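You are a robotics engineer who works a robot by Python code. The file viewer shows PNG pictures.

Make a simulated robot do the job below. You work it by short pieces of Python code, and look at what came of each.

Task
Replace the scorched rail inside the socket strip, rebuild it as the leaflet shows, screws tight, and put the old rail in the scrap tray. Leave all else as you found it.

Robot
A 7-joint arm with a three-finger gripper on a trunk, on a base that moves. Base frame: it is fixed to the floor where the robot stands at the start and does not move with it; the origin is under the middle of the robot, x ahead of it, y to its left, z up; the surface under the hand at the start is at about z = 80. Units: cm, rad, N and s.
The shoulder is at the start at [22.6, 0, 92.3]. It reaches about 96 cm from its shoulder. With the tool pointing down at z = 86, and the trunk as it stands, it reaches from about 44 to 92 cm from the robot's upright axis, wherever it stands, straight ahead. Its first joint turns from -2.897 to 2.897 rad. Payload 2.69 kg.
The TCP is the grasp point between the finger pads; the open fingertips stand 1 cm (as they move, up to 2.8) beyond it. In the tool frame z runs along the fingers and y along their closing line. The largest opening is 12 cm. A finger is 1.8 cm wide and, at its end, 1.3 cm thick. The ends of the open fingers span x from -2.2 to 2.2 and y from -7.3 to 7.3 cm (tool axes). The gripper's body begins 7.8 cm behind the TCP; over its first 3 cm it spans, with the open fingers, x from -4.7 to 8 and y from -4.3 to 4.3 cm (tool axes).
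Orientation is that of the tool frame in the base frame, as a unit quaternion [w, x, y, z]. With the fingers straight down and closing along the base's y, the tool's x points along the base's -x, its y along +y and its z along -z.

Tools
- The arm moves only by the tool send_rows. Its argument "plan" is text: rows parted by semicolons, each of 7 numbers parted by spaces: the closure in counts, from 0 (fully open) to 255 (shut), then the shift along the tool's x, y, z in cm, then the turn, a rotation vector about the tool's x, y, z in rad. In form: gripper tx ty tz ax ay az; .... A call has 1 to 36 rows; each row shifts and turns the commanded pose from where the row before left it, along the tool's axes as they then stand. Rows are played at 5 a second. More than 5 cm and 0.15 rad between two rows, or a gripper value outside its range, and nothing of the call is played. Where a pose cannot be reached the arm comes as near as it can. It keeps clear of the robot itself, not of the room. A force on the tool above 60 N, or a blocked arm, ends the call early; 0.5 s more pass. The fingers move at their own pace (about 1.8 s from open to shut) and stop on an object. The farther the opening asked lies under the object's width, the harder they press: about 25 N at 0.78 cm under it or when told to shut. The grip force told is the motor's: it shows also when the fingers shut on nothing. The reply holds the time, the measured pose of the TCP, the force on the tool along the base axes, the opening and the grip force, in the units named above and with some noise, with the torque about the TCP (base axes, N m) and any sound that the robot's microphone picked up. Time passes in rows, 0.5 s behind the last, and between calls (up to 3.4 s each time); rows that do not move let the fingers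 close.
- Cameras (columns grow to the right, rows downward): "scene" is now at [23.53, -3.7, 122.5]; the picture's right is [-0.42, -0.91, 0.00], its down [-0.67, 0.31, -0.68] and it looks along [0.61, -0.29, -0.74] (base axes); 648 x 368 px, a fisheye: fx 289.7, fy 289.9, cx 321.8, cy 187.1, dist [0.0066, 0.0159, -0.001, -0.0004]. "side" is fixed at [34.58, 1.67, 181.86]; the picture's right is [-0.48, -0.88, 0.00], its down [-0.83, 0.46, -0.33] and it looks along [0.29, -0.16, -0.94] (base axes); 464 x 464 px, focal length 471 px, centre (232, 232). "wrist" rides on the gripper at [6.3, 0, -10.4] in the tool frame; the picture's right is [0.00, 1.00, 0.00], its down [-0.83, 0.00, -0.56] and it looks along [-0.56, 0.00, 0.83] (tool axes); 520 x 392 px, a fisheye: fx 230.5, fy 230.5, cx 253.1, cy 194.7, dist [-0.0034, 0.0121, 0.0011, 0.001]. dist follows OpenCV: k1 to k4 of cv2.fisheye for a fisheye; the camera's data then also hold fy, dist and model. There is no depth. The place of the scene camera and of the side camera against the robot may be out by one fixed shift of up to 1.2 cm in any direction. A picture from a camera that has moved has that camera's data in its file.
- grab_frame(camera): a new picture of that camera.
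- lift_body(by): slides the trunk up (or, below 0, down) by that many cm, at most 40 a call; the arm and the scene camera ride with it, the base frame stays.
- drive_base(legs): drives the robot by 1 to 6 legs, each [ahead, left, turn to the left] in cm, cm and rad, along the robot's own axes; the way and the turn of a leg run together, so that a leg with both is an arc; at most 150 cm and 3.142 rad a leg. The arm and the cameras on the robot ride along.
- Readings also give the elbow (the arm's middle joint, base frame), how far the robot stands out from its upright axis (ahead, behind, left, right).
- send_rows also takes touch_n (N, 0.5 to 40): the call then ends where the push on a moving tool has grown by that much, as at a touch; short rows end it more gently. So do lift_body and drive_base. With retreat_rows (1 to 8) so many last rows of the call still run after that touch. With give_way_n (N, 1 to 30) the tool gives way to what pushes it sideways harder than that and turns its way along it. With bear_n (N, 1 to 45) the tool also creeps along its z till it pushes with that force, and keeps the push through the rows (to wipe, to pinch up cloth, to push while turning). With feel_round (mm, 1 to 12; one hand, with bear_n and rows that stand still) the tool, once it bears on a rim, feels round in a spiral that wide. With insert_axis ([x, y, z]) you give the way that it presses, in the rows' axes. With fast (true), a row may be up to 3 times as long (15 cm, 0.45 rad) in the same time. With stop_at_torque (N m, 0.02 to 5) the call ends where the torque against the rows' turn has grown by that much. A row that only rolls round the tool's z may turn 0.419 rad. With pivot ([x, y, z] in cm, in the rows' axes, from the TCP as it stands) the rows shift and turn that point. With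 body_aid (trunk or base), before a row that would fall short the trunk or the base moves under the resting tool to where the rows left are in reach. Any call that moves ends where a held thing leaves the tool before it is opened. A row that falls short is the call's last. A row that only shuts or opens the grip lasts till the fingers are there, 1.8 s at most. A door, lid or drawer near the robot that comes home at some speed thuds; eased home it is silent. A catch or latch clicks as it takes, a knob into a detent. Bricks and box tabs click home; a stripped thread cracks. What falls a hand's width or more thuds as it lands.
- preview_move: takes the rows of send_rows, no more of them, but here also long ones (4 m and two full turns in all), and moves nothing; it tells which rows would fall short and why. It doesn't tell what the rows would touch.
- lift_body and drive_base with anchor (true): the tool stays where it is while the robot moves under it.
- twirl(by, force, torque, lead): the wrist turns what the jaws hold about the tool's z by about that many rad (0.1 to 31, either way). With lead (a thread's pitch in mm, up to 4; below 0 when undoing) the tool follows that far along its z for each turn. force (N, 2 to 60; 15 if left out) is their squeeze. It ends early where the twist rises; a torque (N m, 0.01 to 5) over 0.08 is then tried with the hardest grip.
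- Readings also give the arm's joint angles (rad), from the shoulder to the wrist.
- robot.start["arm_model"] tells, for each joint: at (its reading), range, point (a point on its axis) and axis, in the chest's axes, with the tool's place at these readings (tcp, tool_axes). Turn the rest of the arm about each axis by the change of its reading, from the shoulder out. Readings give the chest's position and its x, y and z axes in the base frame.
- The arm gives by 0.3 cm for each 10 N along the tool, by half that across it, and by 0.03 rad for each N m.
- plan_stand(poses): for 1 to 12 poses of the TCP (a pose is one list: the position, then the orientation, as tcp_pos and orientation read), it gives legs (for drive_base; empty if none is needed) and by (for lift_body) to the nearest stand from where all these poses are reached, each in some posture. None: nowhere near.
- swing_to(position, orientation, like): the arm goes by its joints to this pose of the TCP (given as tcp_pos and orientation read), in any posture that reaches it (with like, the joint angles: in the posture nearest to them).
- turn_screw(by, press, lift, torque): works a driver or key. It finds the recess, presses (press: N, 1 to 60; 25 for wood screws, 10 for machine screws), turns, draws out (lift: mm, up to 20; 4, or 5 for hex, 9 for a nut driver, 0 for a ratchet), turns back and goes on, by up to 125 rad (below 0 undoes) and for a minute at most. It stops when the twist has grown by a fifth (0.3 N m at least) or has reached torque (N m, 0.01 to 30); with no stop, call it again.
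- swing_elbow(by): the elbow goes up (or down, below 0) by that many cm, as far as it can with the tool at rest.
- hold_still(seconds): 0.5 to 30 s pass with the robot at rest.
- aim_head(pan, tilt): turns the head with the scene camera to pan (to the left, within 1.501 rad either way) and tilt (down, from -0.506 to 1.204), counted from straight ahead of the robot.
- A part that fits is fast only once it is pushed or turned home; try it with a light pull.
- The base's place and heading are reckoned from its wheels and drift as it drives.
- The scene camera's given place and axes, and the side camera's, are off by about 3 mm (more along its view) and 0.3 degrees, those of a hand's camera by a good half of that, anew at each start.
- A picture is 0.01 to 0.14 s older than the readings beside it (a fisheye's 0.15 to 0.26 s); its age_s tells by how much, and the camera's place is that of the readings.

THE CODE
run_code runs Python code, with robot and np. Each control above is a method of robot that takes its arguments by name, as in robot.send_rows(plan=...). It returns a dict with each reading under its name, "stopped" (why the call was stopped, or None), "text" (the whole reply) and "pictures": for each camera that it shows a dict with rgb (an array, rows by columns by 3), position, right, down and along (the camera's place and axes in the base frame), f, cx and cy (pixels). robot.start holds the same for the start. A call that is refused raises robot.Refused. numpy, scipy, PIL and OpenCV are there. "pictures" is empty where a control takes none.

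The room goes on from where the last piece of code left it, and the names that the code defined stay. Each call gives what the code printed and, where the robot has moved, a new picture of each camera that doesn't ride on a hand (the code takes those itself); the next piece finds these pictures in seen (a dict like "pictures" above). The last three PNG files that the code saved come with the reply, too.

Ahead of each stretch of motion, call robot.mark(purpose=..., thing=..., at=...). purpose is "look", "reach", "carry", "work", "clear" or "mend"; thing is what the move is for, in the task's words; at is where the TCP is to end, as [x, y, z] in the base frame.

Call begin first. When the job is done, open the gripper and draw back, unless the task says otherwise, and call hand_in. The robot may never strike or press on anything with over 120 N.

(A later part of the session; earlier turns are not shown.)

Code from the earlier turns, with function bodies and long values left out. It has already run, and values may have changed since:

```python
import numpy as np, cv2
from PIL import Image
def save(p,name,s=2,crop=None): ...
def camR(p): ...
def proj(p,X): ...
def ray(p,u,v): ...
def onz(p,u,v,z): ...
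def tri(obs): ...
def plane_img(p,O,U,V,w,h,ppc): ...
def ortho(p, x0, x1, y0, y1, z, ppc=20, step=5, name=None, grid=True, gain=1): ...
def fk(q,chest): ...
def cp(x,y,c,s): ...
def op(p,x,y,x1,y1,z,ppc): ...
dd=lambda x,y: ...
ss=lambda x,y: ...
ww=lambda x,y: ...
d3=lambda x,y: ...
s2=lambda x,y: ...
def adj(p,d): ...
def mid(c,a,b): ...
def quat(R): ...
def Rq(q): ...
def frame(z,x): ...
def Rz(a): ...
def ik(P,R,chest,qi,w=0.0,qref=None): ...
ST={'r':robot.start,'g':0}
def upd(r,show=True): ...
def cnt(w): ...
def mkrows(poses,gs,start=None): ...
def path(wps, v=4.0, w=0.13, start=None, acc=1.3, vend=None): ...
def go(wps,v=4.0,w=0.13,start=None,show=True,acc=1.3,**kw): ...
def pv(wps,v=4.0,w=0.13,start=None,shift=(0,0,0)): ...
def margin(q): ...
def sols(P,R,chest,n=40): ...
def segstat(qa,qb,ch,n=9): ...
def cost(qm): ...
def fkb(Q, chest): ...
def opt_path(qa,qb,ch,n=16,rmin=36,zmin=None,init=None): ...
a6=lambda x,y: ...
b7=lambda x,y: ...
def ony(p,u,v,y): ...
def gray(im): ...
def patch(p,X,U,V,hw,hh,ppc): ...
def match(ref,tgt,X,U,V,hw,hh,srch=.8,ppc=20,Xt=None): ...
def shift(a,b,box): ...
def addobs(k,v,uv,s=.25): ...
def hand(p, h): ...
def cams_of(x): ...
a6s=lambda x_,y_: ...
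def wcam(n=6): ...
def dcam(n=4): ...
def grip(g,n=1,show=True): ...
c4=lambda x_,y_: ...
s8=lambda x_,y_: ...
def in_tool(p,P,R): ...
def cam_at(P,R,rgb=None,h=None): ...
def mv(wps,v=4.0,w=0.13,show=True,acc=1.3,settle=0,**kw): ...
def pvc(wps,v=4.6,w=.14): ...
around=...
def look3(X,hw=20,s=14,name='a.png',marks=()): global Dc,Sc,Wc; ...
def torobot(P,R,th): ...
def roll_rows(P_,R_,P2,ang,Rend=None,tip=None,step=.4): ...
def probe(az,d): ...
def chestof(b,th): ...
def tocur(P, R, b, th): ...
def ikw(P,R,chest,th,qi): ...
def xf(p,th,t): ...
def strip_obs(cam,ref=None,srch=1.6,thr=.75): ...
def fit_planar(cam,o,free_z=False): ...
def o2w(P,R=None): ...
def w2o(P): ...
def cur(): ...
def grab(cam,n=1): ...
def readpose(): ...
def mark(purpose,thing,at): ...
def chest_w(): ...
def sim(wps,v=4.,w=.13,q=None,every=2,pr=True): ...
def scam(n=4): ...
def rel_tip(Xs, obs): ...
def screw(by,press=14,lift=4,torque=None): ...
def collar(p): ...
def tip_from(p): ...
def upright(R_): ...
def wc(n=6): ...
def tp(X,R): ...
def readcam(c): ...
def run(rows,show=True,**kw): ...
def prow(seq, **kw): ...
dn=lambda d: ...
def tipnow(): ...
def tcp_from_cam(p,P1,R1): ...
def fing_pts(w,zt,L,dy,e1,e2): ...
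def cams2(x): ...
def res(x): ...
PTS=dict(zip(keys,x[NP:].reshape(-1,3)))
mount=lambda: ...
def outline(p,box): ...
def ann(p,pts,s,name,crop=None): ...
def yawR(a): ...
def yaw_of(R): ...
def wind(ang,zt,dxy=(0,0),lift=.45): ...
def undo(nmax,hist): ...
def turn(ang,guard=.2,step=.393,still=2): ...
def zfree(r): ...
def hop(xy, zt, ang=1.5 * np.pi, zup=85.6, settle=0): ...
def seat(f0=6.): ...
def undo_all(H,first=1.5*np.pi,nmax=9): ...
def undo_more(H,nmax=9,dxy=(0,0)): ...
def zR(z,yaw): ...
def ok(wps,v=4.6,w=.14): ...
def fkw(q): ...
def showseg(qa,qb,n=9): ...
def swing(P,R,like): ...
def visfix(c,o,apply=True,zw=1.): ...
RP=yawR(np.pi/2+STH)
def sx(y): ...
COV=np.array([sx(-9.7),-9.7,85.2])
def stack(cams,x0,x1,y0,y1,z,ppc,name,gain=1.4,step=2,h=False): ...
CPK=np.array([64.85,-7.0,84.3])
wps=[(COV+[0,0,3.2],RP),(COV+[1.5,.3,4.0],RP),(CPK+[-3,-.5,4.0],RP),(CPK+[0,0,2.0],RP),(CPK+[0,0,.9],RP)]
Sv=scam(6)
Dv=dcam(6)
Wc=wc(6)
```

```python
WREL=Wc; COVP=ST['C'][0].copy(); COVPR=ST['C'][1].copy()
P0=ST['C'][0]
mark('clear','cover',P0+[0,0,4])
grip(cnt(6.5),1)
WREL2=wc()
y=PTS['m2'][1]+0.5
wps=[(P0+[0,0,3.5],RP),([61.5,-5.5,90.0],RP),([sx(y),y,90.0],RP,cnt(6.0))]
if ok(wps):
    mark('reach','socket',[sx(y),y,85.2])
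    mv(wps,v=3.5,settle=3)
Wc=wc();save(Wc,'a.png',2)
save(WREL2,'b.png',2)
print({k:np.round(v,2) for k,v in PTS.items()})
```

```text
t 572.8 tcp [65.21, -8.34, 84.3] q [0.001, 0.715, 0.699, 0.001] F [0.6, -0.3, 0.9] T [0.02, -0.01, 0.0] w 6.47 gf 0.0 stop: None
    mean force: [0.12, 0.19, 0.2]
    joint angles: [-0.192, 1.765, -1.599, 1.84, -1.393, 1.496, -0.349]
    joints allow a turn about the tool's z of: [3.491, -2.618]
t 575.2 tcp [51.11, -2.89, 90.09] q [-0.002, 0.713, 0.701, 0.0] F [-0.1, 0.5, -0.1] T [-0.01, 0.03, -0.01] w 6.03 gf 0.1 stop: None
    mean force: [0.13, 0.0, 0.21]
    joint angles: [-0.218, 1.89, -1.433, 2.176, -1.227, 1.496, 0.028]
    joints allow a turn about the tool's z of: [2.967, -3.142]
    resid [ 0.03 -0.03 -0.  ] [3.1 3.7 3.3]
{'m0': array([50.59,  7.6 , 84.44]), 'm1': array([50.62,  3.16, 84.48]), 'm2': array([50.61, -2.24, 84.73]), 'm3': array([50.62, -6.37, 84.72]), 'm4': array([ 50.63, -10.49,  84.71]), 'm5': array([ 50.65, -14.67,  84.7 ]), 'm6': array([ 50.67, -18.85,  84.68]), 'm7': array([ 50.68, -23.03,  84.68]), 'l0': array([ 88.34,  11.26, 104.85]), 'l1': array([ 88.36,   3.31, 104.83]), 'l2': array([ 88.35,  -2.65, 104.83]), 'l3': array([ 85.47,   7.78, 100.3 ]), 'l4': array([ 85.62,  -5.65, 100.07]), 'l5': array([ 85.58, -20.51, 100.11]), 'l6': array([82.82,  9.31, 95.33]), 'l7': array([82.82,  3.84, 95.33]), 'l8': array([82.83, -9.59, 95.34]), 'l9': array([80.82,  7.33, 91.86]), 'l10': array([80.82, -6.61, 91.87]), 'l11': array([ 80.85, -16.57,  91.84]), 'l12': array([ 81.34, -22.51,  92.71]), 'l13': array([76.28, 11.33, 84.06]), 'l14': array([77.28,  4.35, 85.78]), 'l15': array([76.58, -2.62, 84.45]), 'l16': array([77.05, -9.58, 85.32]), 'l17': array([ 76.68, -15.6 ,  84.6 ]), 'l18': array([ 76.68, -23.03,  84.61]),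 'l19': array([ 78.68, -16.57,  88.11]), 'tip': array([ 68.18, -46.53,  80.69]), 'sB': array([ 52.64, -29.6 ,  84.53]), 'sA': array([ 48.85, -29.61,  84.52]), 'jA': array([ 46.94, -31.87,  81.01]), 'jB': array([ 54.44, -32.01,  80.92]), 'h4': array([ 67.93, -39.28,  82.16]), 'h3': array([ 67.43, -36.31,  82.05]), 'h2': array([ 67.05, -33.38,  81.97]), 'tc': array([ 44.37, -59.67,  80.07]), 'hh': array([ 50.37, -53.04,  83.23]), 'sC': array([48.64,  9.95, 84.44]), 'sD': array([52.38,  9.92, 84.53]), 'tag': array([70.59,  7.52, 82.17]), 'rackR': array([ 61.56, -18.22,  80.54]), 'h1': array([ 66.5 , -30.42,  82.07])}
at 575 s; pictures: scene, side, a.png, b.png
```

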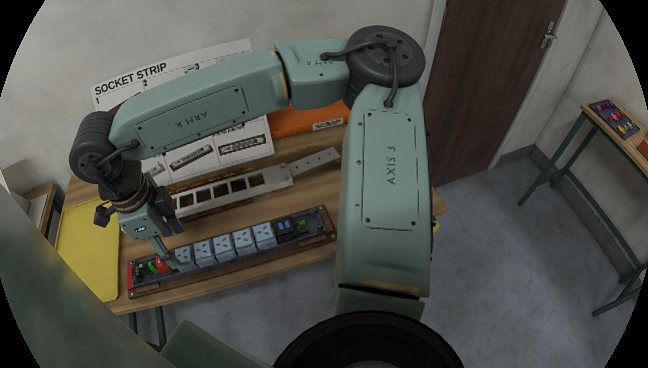

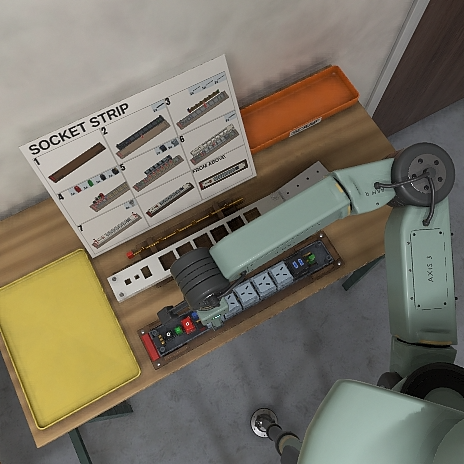

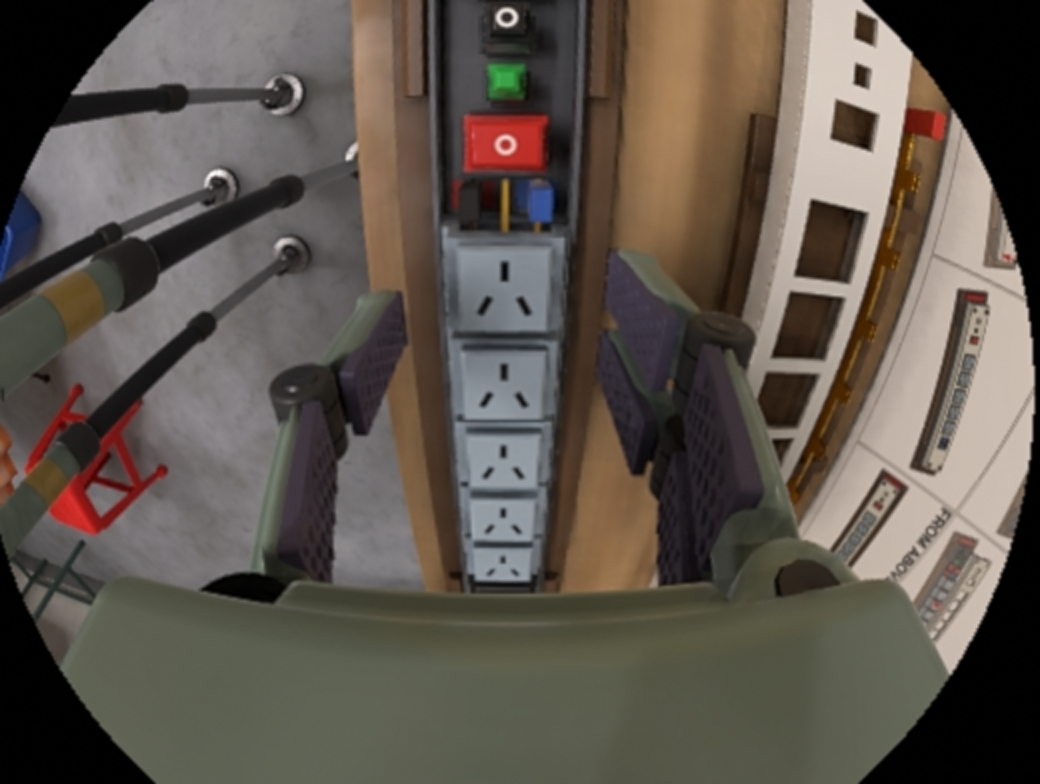

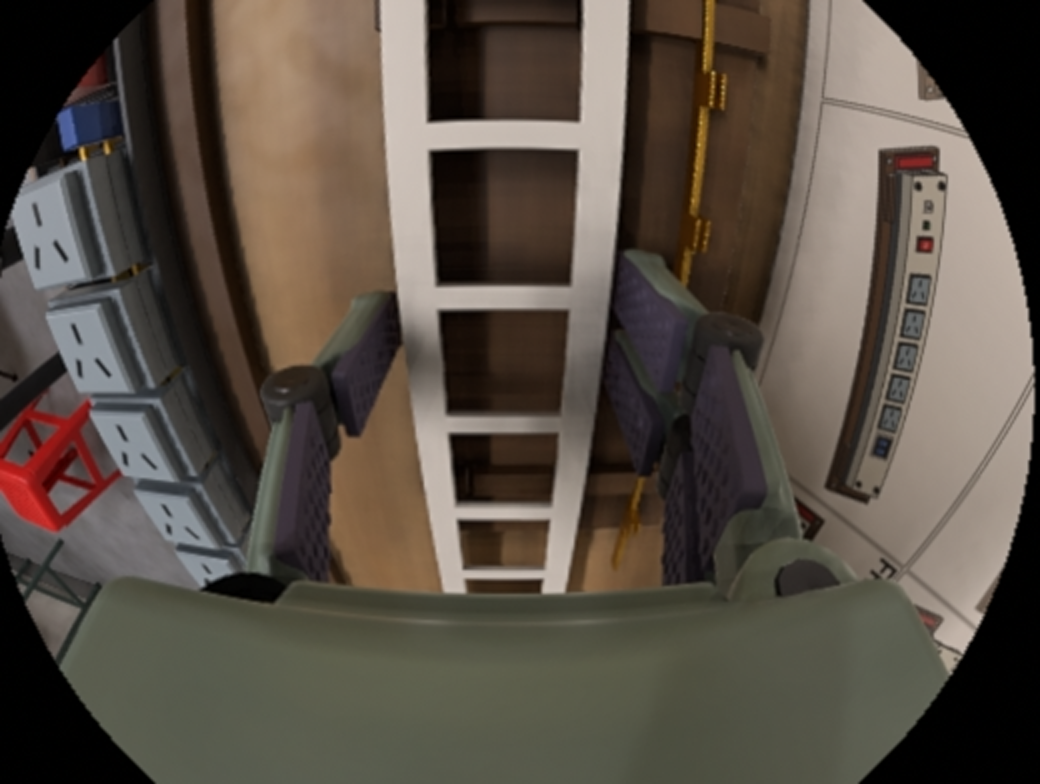

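```python
o=strip_obs(Wc,thr=.6);print(len(o))
d=visfix(Wc,o,apply=False)
WS0=Wc
ims=[ortho(Wc,46,62,-12,10,z,50,1,gain=1.5) for z in (84.0,)]
Image.fromarray(np.vstack(ims)).save('a.png')
save(Wc,'b.png',8,(195,0,320,130))
```

```text
5
visual fix [ 0.03  -0.025 -0.095] turn 0.0064 e 0.07 5
at 575 s; pictures: a.png, b.png
```

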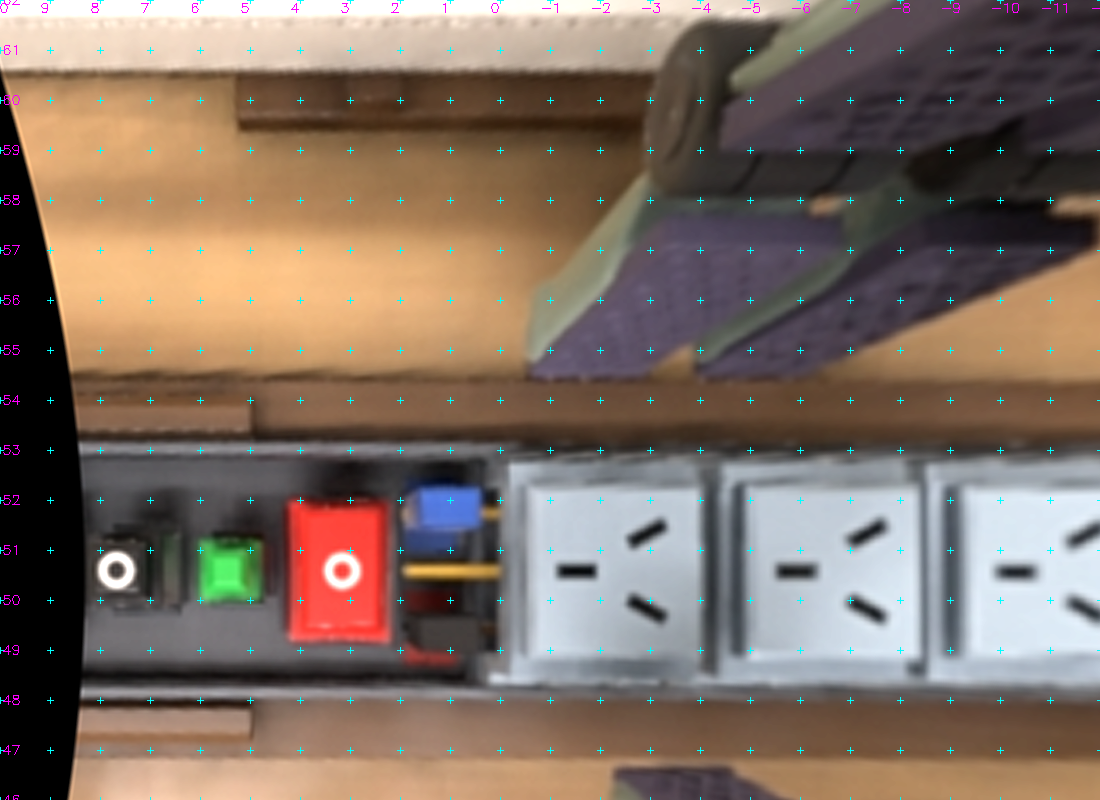

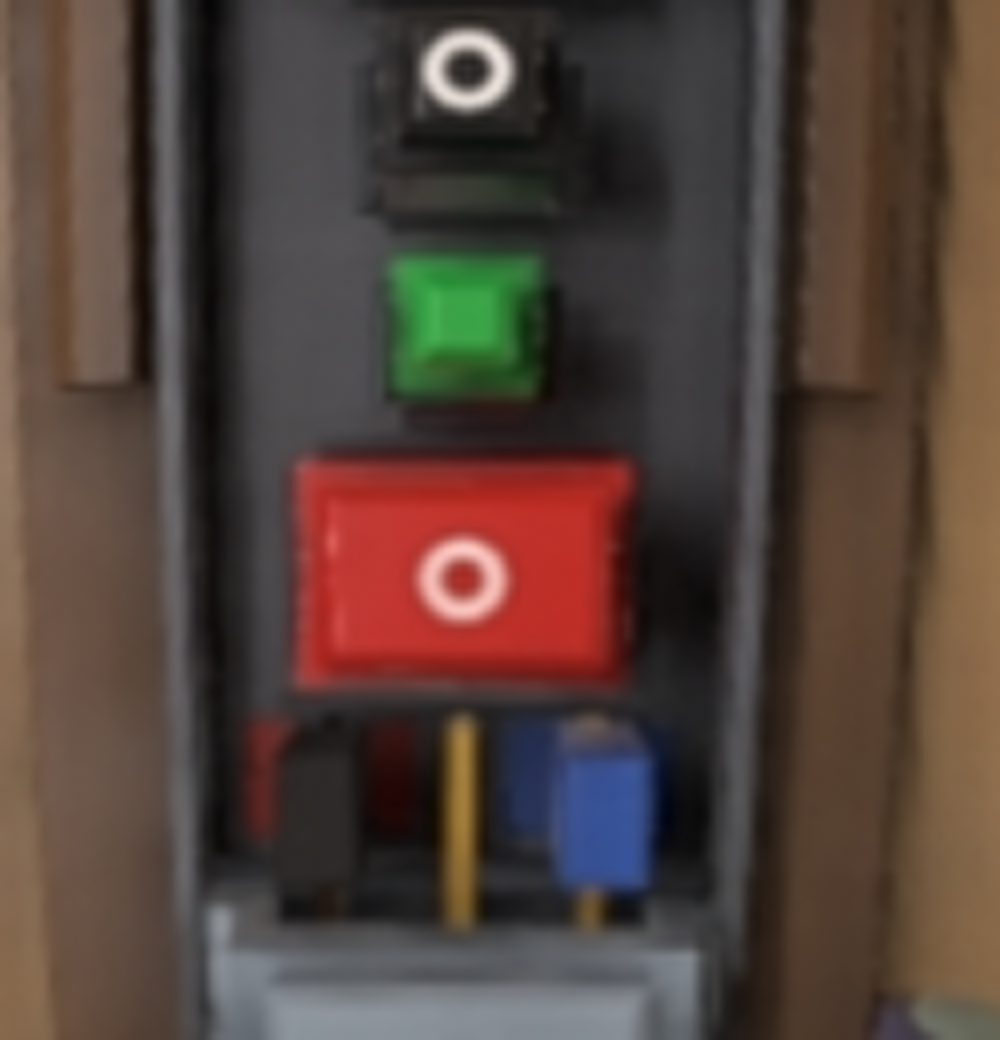

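```python
MOD={}
y=PTS['m2'][1]+0.5
G=np.array([sx(y)-0.03,y,85.35])
mv([(G,RP,cnt(5.5))],v=2.5,settle=1)
Wo=wc()
grip(255,1)
grip(255,2)
Wg=wc()
MOD[2]=dict(G=G,Wo=Wo,Wg=Wg,rd=readpose(),w=ST['r']['gripper_width'])
mark('work','socket',G+[0,0,3])
r=mv([(G+[0,0,0.5],RP)],v=0.17,settle=2,touch_n=12)
Wc=wc();MOD[2]['W1']=Wc
save(Wg,'a.png',2);save(Wc,'b.png',2)
```

```text
t 576.6 tcp [51.03, -2.99, 85.46] q [-0.002, 0.713, 0.701, -0.001] F [-0.2, 0.4, 0.2] T [0.04, -0.01, 0.01] w 5.53 gf 0.0 stop: None
    joint angles: [-0.232, 1.845, -1.538, 2.213, -1.325, 1.431, 0.056]
    joints allow a turn about the tool's z of: [2.967, -2.967]
    resid [-0.06 -0.09  0.1 ] [1.4 4.3 3.7]
t 577.7 tcp [51.09, -3.03, 85.61] q [0.0, 0.714, 0.7, 0.0] F [3.6, -0.7, -0.7] T [-0.02, -0.07, 0.0] w 4.38 gf 24.4 stop: None
    mean force: [1.67, -0.7, 0.34]
    joint angles: [-0.232, 1.848, -1.536, 2.215, -1.328, 1.431, 0.061]
    joints allow a turn about the tool's z of: [2.967, -2.967]
    heard: pop
t 578.2 tcp [51.09, -3.02, 85.61] q [0.0, 0.714, 0.7, 0.0] F [2.8, 0.5, 0.6] T [0.03, -0.11, -0.01] w 4.38 gf 24.1 stop: None
    mean force: [2.93, -0.54, 0.16]
    joint angles: [-0.232, 1.848, -1.536, 2.215, -1.33, 1.429, 0.061]
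    joints allow a turn about the tool's z of: [2.967, -2.967]
t 580.0 tcp [51.12, -2.9, 85.88] q [-0.001, 0.714, 0.7, 0.0] F [-0.3, -1.2, -0.8] T [-0.06, -0.02, -0.07] w 4.38 gf 24.5 stop: None
    mean force: [-0.09, -0.53, -0.09]
    joint angles: [-0.232, 1.852, -1.529, 2.208, -1.316, 1.436, 0.054]
    joints allow a turn about the tool's z of: [2.967, -2.967]
    resid [ 0.05 -0.    0.02] [1.2 1.3 0.2]
at 580 s; pictures: scene, side, a.png, b.png
```

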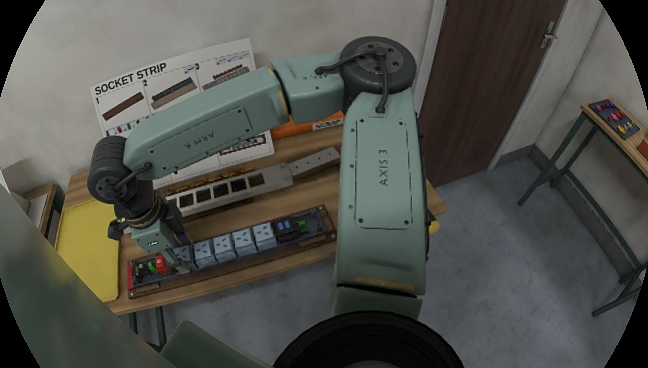

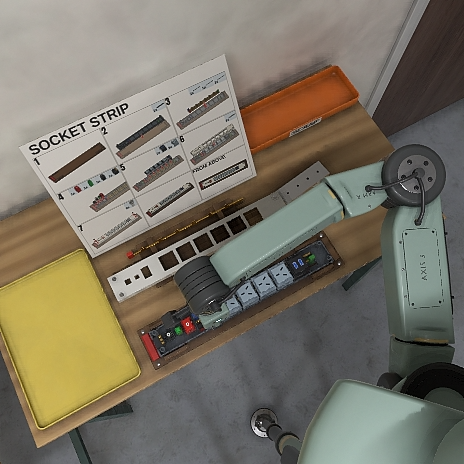

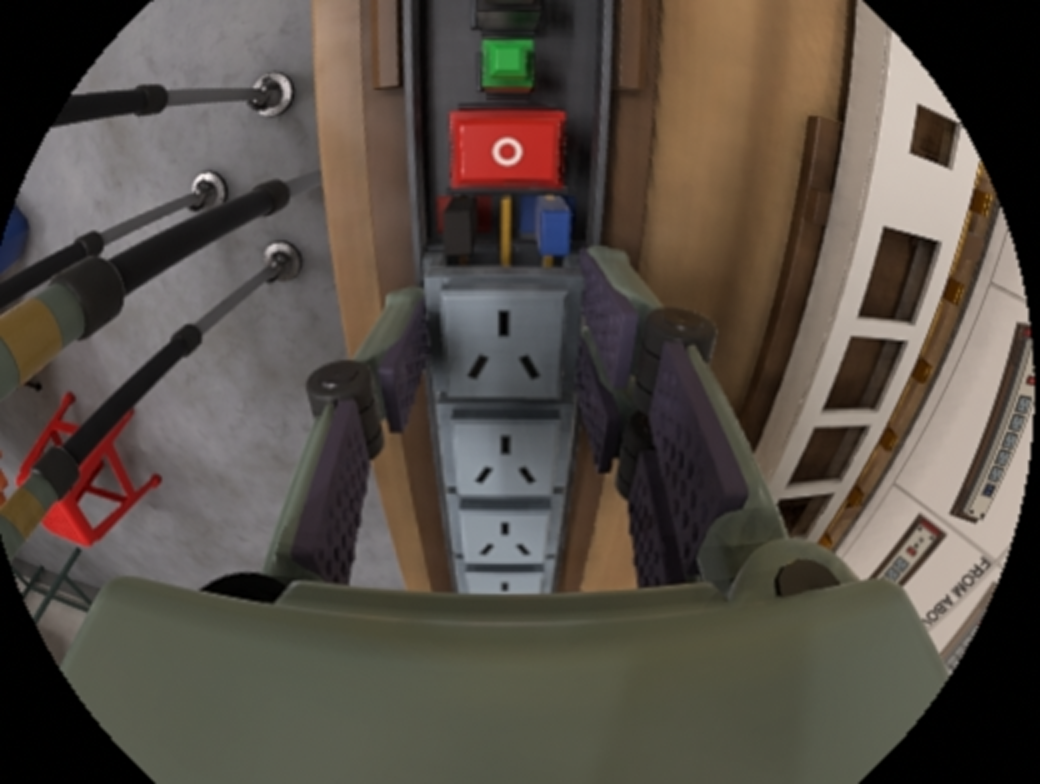

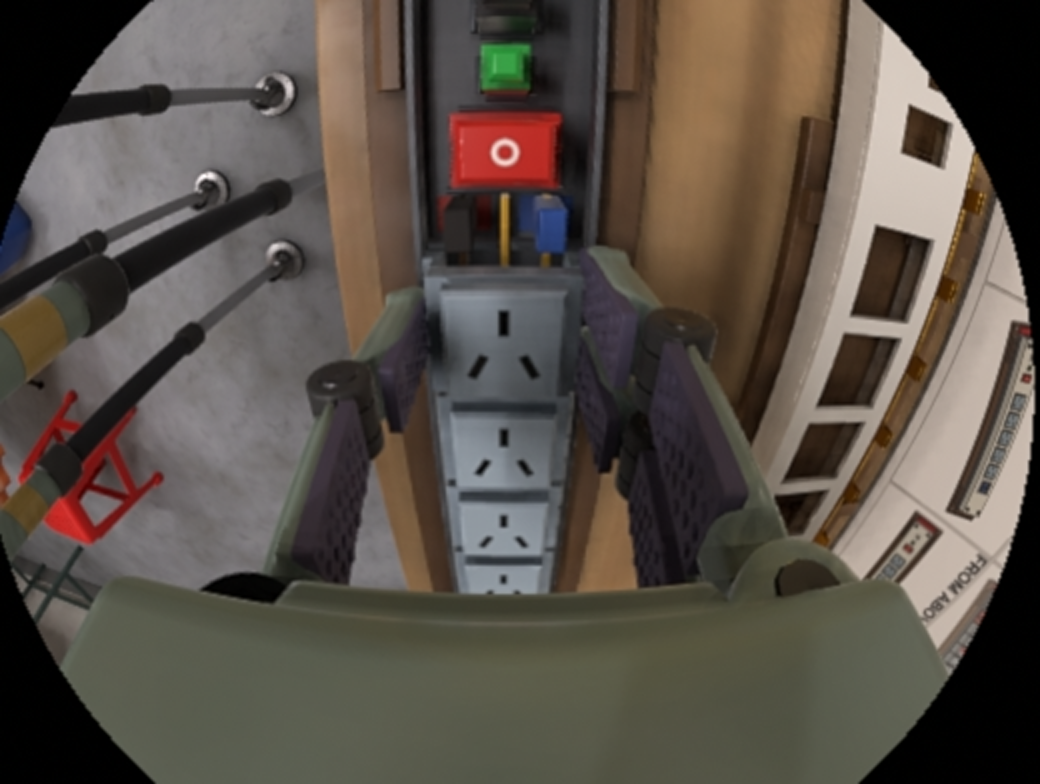

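```python
Dv=dcam(6);Sv=scam(6)
ims=[ortho(WS0,52,66,-12,10,z,40,1,gain=1.3) for z in (80.06,81.0)]
Image.fromarray(np.vstack(ims)).save('a.png')
ims=[ortho(c,50,70,-34,16,81.0,24,2,gain=1.3) for c in (Dv,Sv)]
Image.fromarray(np.vstack(ims)).save('b.png')
ims=[ortho(WS0,52,66,-12,10,z,40,1,gain=1.3) for z in (81.6,83.4)]
Image.fromarray(np.vstack(ims)).save('c.png')
```

```text
at 580 s; pictures: a.png, b.png, c.png
```

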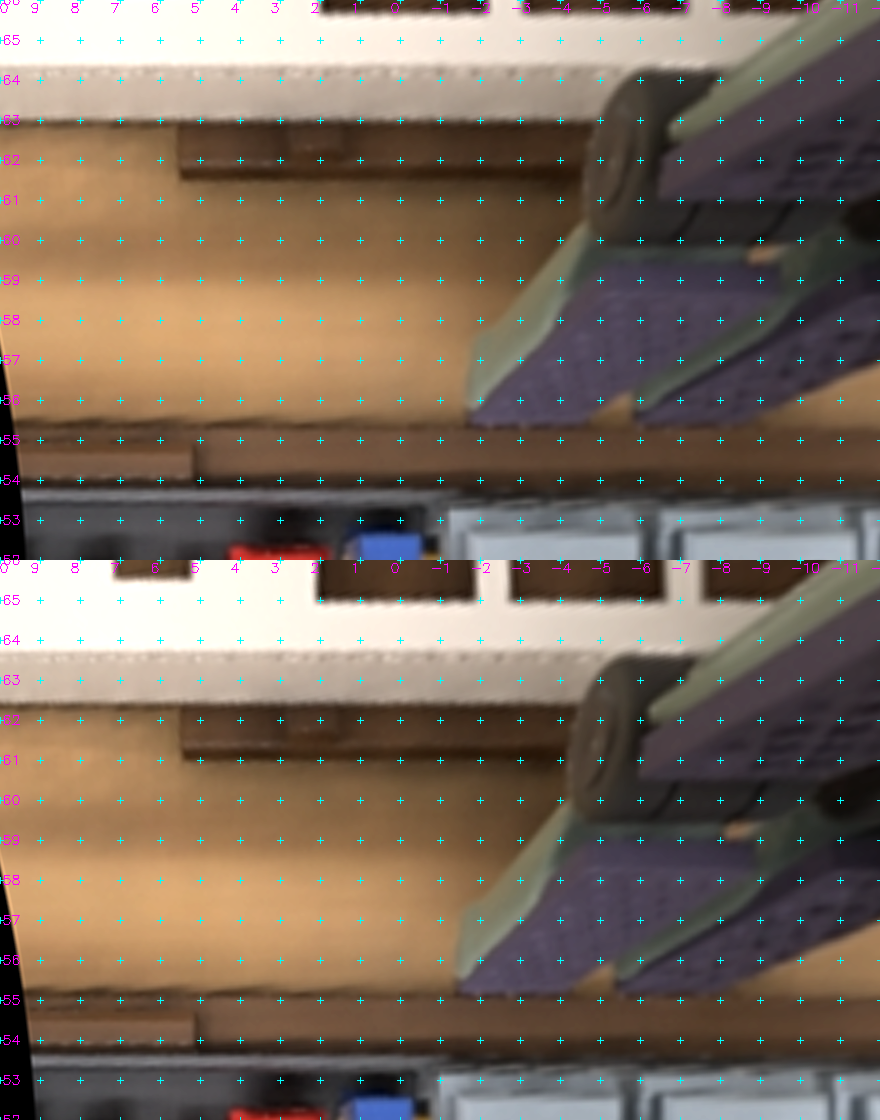

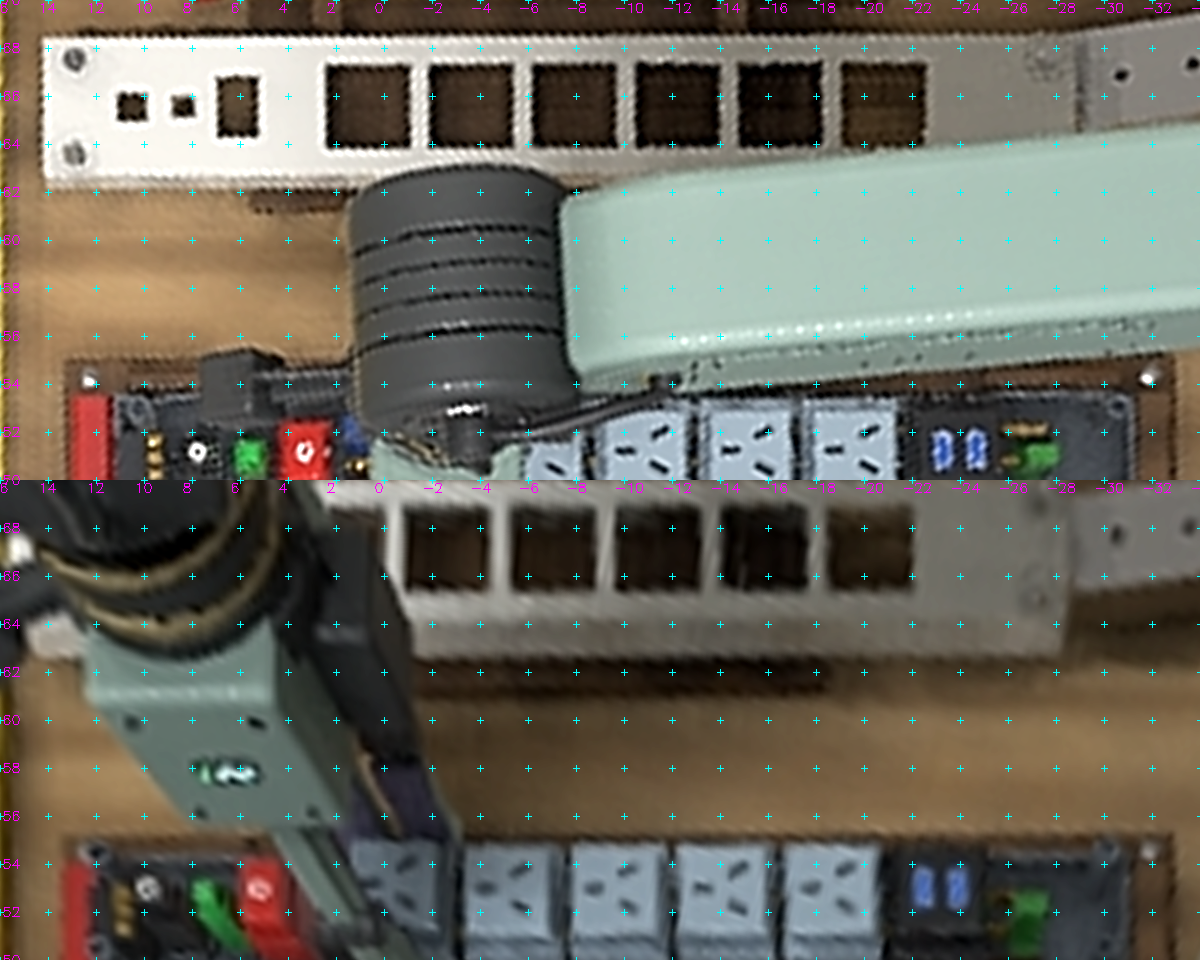

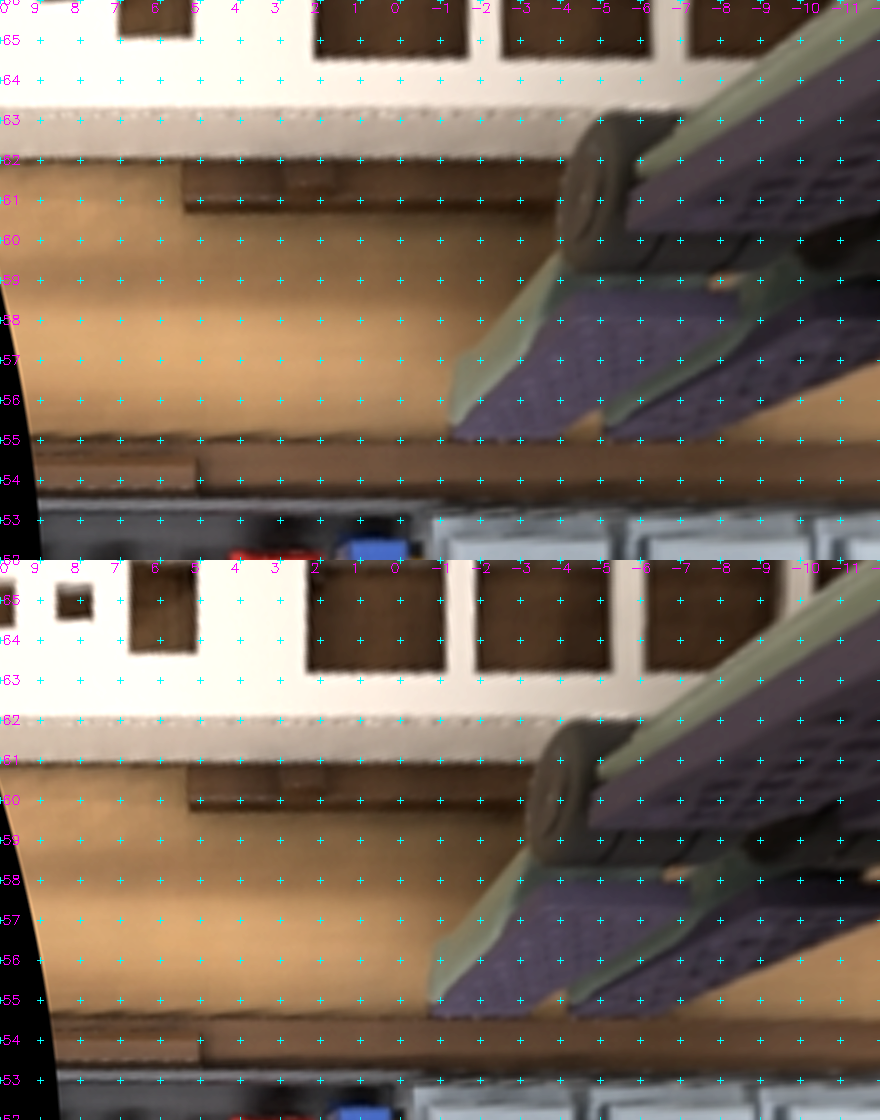

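```python
LX=57.82
def lane(k): return np.array([LX,3.3-5.2*(k-2),0.])
G=MOD[2]['G'];L=lane(2)
wps=[(G+[0,0,3.3],RP),(np.r_[(G[:2]*.75+L[:2]*.25),89.7],RP),(np.r_[(G[:2]*.2+L[:2]*.8),89.5],RP),(L+[0,0,87.6],RP),(L+[0,0,85.4],RP)]
ps,_=path(wps,2.5,.13,ST['C']);print(np.array([p for p,r in ps]).round(2))
```

```text
[[50.58 -1.74 86.46]
 [50.58 -1.74 87.8 ]
 [51.32 -1.23 89.39]
 [53.23  0.11 89.69]
 [55.18  1.46 89.61]
 [57.04  2.76 89.09]
 [57.82  3.3  87.35]
 [57.82  3.3  86.01]
 [57.82  3.3  85.4 ]]
at 580 s; pictures: none, as the robot has not moved
```

```python
def arc(A,B,za,zb,zt):
    # up from A to za, over at zt, down to zb over B, then to B
    return [(np.r_[A[:2],za],RP),(np.r_[A[:2]*.78+B[:2]*.22,zt],RP),(np.r_[A[:2]*.22+B[:2]*.78,zt],RP),(np.r_[B[:2],zb],RP),(B,RP)]
wps=arc(G,L+[0,0,85.6],88.9,88.4,90.2)
mark('carry','socket',L+[0,0,84.1])
mv(wps,v=2.5,settle=2)
Wc=wc();Sv=scam();save(Wc,'a.png',2)
around(Sv,L+[0,0,83],35,12,'b.png');
```

```text
t 582.3 tcp [58.45, 1.84, 85.74] q [-0.001, 0.714, 0.7, 0.0] F [0.5, 0.5, 0.1] T [0.05, 0.0, -0.04] w 4.38 gf 24.3 stop: None
    mean force: [0.19, 0.11, -1.09]
    joint angles: [-0.4, 1.827, -1.593, 1.911, -1.332, 1.463, -0.08]
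    joints allow a turn about the tool's z of: [3.142, -2.967]
    resid [ 0.06 -0.17  0.14] [2.1 1.4 1.3]
crop (126, 200) 12
at 582 s; pictures: scene, side, a.png, b.png
```

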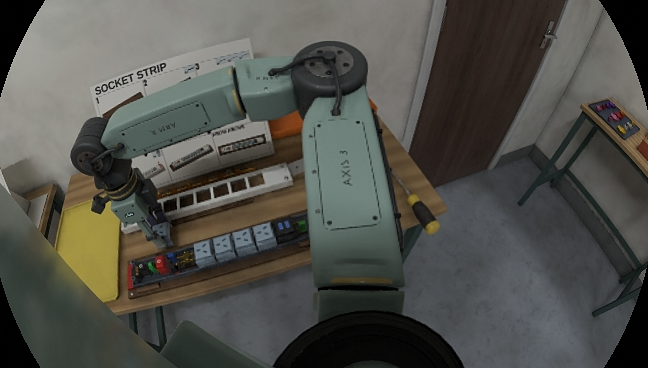

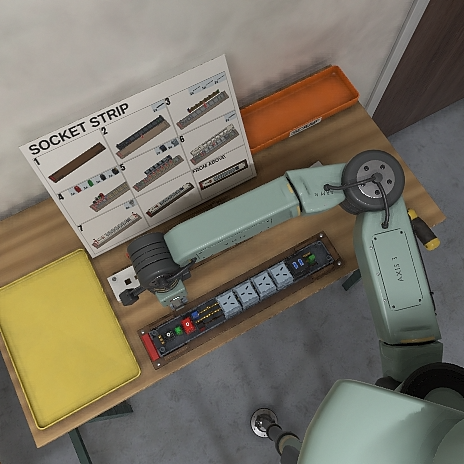

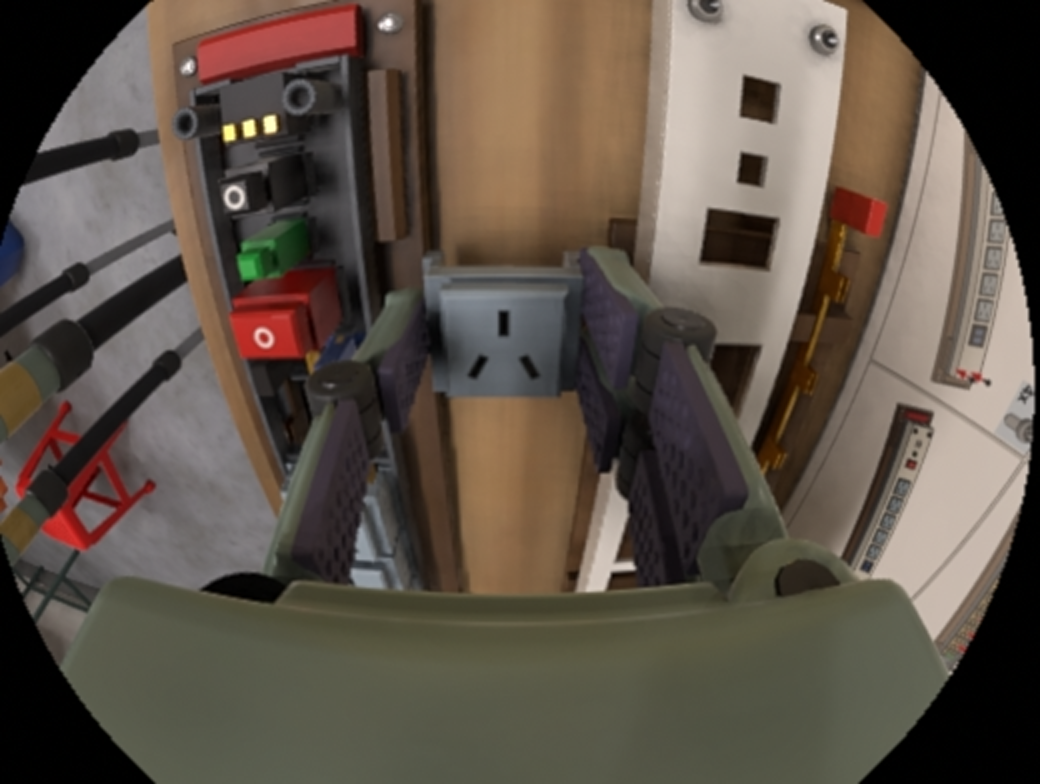

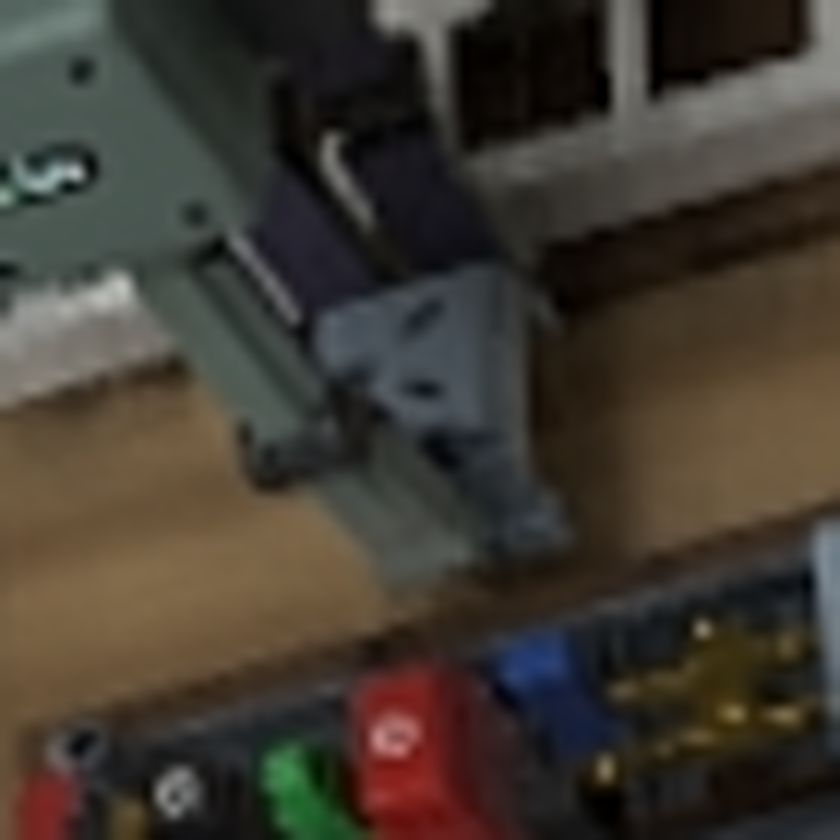

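```python
mv([(L+[0,0,84.6],RP)],v=0.5,touch_n=3,show=False)
print(ST['r']['stopped'],ST['r']['wrist_force'])
if not ST['r']['stopped']:
    Cb=ST['C']
    r=mv([(L+[0,0,83.3],RP)],v=0.13,touch_n=2.5)
print(ST['C'][0])
r=grip(255,2)
Wc=wc();Sv=scam();save(Wc,'a.png',2)
around(Sv,L+[0,0,82],35,12,'b.png');
```

```text
None [-0.2, 0.6, 0.1]
t 585.7 tcp [58.33, 1.85, 84.23] q [-0.002, 0.714, 0.7, 0.0] F [-0.6, 0.0, 1.2] T [0.03, 0.01, 0.03] w 4.38 gf 24.1 stop: stopped in row 7: the force on the tool changed by as much as was asked; the commanded pose now lies on the row's line, as far along as the tool got
    joint angles: [-0.407, 1.81, -1.621, 1.916, -1.36, 1.442, -0.073]
    joints allow a turn about the tool's z of: [3.142, -2.967]
    stopped in row 7: the force on the tool changed by as much as was asked; the commanded pose now lies on the row's line, as far along as the tool got
[57.837  3.232 84.16 ]
t 586.1 tcp [58.33, 1.85, 84.23] q [-0.002, 0.714, 0.7, 0.0] F [-0.7, 0.3, 0.5] T [0.02, -0.03, -0.01] w 4.38 gf 24.3 stop: None
    mean force: [0.34, -0.08, 0.29]
    joint angles: [-0.407, 1.81, -1.621, 1.916, -1.36, 1.442, -0.073]
    joints allow a turn about the tool's z of: [3.142, -2.967]
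crop (128, 202) 12
at 586 s; pictures: scene, side, a.png, b.png
```

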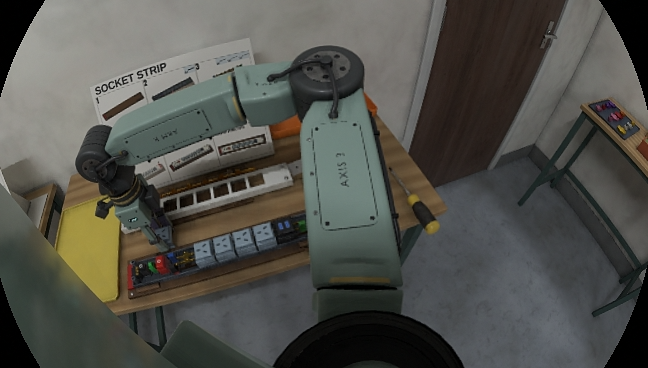

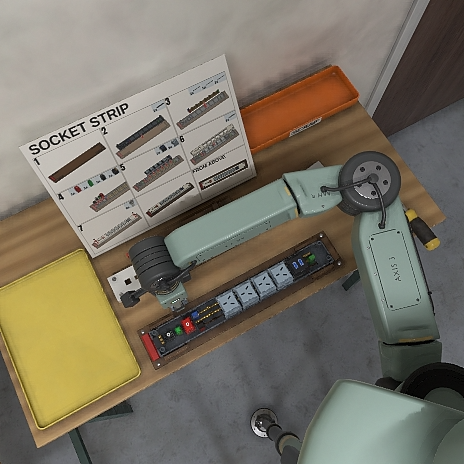

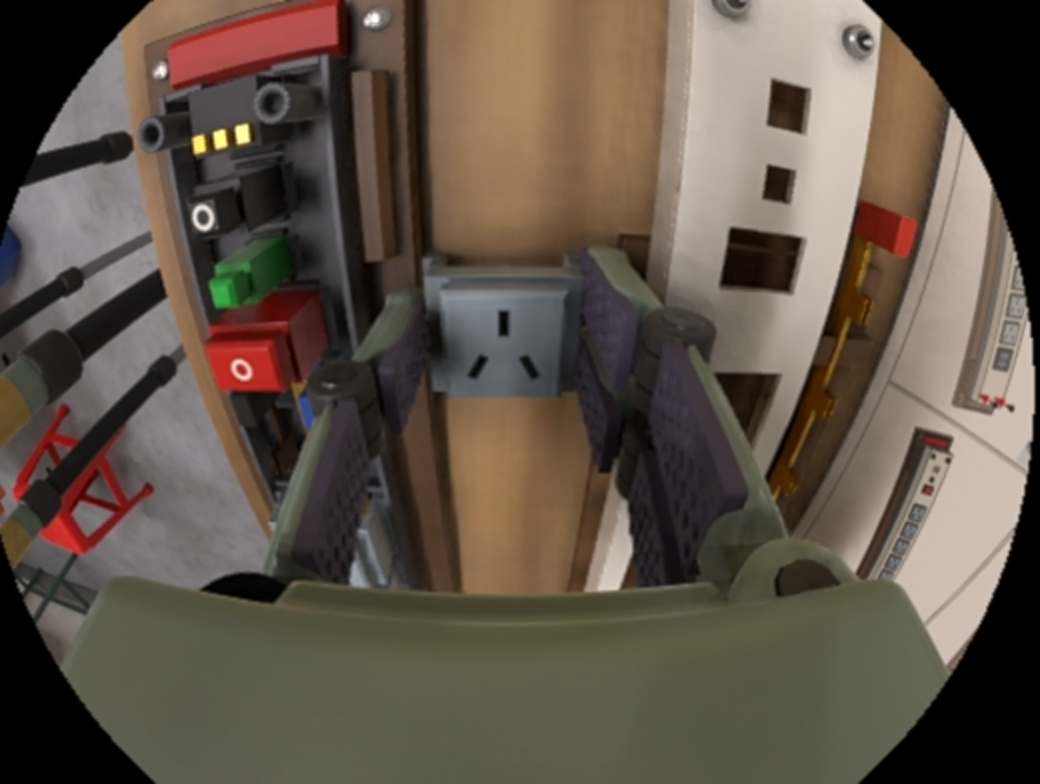

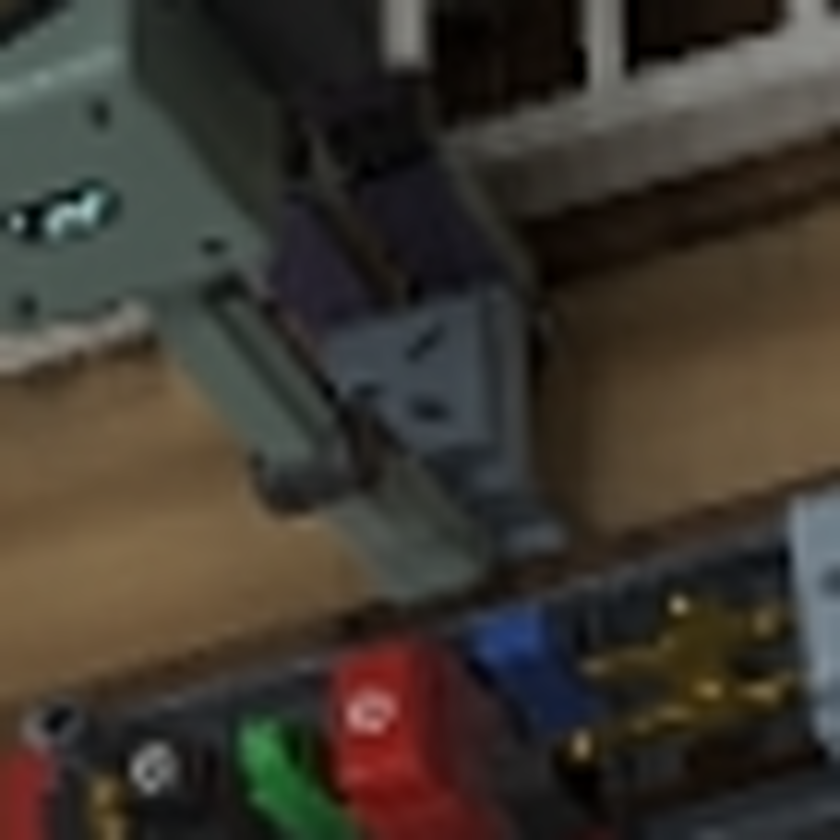

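```python
def toolcam(rgb): return cam_at(np.zeros(3),np.eye(3),rgb)
FZ=0.72
TU=np.array([0,1.,0]);TV=np.array([-1.,0,0])
def slots(c,X0=(-.5,0),fz=FZ,dbg=None,blue=False):
    # dark slots (or blue ports) of a module face, in tool coords
    t=toolcam(c['rgb']);ppc=30;a=patch(t,[X0[0],X0[1],fz],TU,TV,1.45,1.45,ppc);n=int(1.45*ppc)
    if blue: w=np.clip(a[...,2]-a[...,0],0,None);w=w/np.percentile(w,99);m=w>.45
    else:
        g=a.mean(2);bg=np.median(g);lo=np.percentile(g,1);w=np.clip((bg-g)/(bg-lo),0,1);m=w>.4
    k,lab,st,_=cv2.connectedComponentsWithStats(m.astype(np.uint8));out=[]
    for i in range(1,k):
        x,y,ww,hh,ar=st[i]
        if ar<40 or x==0 or y==0 or x+ww>=m.shape[1] or y+hh>=m.shape[0]: continue
        mm=cv2.dilate((lab==i).astype(np.uint8),np.ones((5,5)))*(np.clip(w-.15,0,1) if not blue else (lab==i)*1.)
        yy,xx=np.indices(m.shape);cx=(mm*xx).sum()/mm.sum();cy=(mm*yy).sum()/mm.sum()
        out.append([X0[0]-(cy-n)/ppc,X0[1]+(cx-n)/ppc])
    if dbg: Image.fromarray(cv2.resize(np.clip(a*1.4,0,255).astype(np.uint8),None,fx=6,fy=6)).save(dbg)
    out=np.array(out)
    if len(out)==3:
        i=out[:,0].argmax();o=[j for j in range(3) if j!=i];o.sort(key=lambda j:out[j,1]);out=out[[i]+o]
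    elif len(out)==2: out=out[np.argsort(-out[:,0])]
    return out
def rel(S,S0):
    a=S-S.mean(0);b=S0-S0.mean(0)
    th=np.arctan2((b[:,0]*a[:,1]-b[:,1]*a[:,0]).sum(),(a*b).sum());sc=np.sqrt((a**2).sum()/(b**2).sum())
    return np.r_[S.mean(0)-S0.mean(0),th,sc]
S0=slots(MOD[2]['Wg']);print(S0)
for c in (MOD[2]['Wo'],MOD[2]['W1'],Wc): print(rel(slots(c),S0).round(3))
MOD[2]['Wp']=Wc;MOD[2]['L']=np.r_[L[:2],84.16]
ST['C']=(np.r_[L[:2],84.16],RP)
mark('clear','socket',L+[0,0,88])
grip(cnt(5.0),1,show=False);print(ST['r']['gripper_width'],ST['r']['wrist_force'])
MOD[2]['Wr']=wc()
print(rel(slots(MOD[2]['Wr']),S0).round(3))
def Gk(k):
    y=PTS['m%d'%k][1]+.5;return np.array([sx(y)+0.0,y,85.4])
def back(A,B,za,zb,zt,g0,g1):
    w=arc(A,B,za,zb,zt);gs=[g0,g0,g1,g1,g1];return [(p,r,g) for (p,r),g in zip(w,gs)]
G=Gk(3)
mark('reach','socket',G)
mv(back(ST['C'][0],G,87.0,87.6,88.6,cnt(5.0),cnt(5.4)),v=2.8,settle=2)
Wo=wc();print(rel(slots(Wo),S0).round(3));save(Wo,'a.png',2)
```

```text
[[-0.762 -0.753]
 [-0.77   0.705]]
[0.087 0.163 0.009 0.983]
[-0.    -0.001  0.002  1.001]
[-0.006  0.005  0.013  1.01 ]
5.02 [0.7, 0.0, 0.4]
[0.001 0.004 0.008 1.004]
t 589.2 tcp [50.83, -7.11, 85.39] q [0.001, 0.714, 0.7, -0.001] F [0.1, -0.7, 0.4] T [-0.02, 0.03, -0.03] w 5.42 gf 0.1 stop: None
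    mean force: [-0.06, -0.27, -0.08]
    joint angles: [-0.103, 1.85, -1.52, 2.279, -1.323, 1.431, -0.005]
    joints allow a turn about the tool's z of: [2.967, -2.967]
    resid [-0.08 -0.08  0.1 ] [-3.3  0.5  1.2]
Traceback (most recent call last):
  File "code98", line 42, in <module>
    Wo=wc();print(rel(slots(Wo),S0).round(3));save(Wo,'a.png',2)
                  ~~~^^^^^^^^^^^^^^
  File "code98", line 25, in rel
    th=np.arctan2((b[:,0]*a[:,1]-b[:,1]*a[:,0]).sum(),(a*b).sum());sc=np.sqrt((a**2).sum()/(b**2).sum())
                   ~~~~~~^~~~~~~
ValueError: operands could not be broadcast together with shapes (2,) (3,)
at 589 s; pictures: scene, side
```

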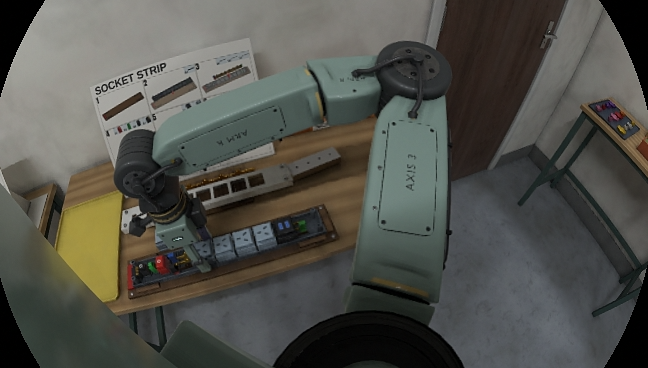

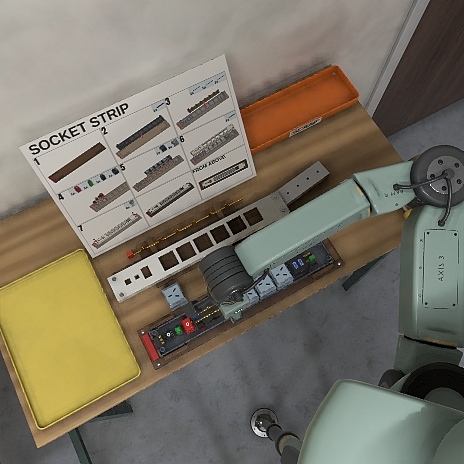

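```python
S0=slots(MOD[2]['Wg'],(-.1,0),dbg='b.png');print(S0)
for c in (MOD[2]['Wo'],MOD[2]['W1'],MOD[2]['Wp'],MOD[2]['Wr'],Wo): print(rel(slots(c,(-.1,0)),S0).round(3))
save(Wo,'a.png',2)
```

```text
[[ 0.582 -0.022]
 [-0.762 -0.753]
 [-0.773  0.707]]
[0.082 0.166 0.008 0.985]
[ 0.    -0.001  0.001  1.   ]
[-0.002  0.002  0.002  1.008]
[0.003 0.    0.    1.003]
[-0.06   0.147  0.002  0.996]
at 589 s; pictures: b.png, a.png
```

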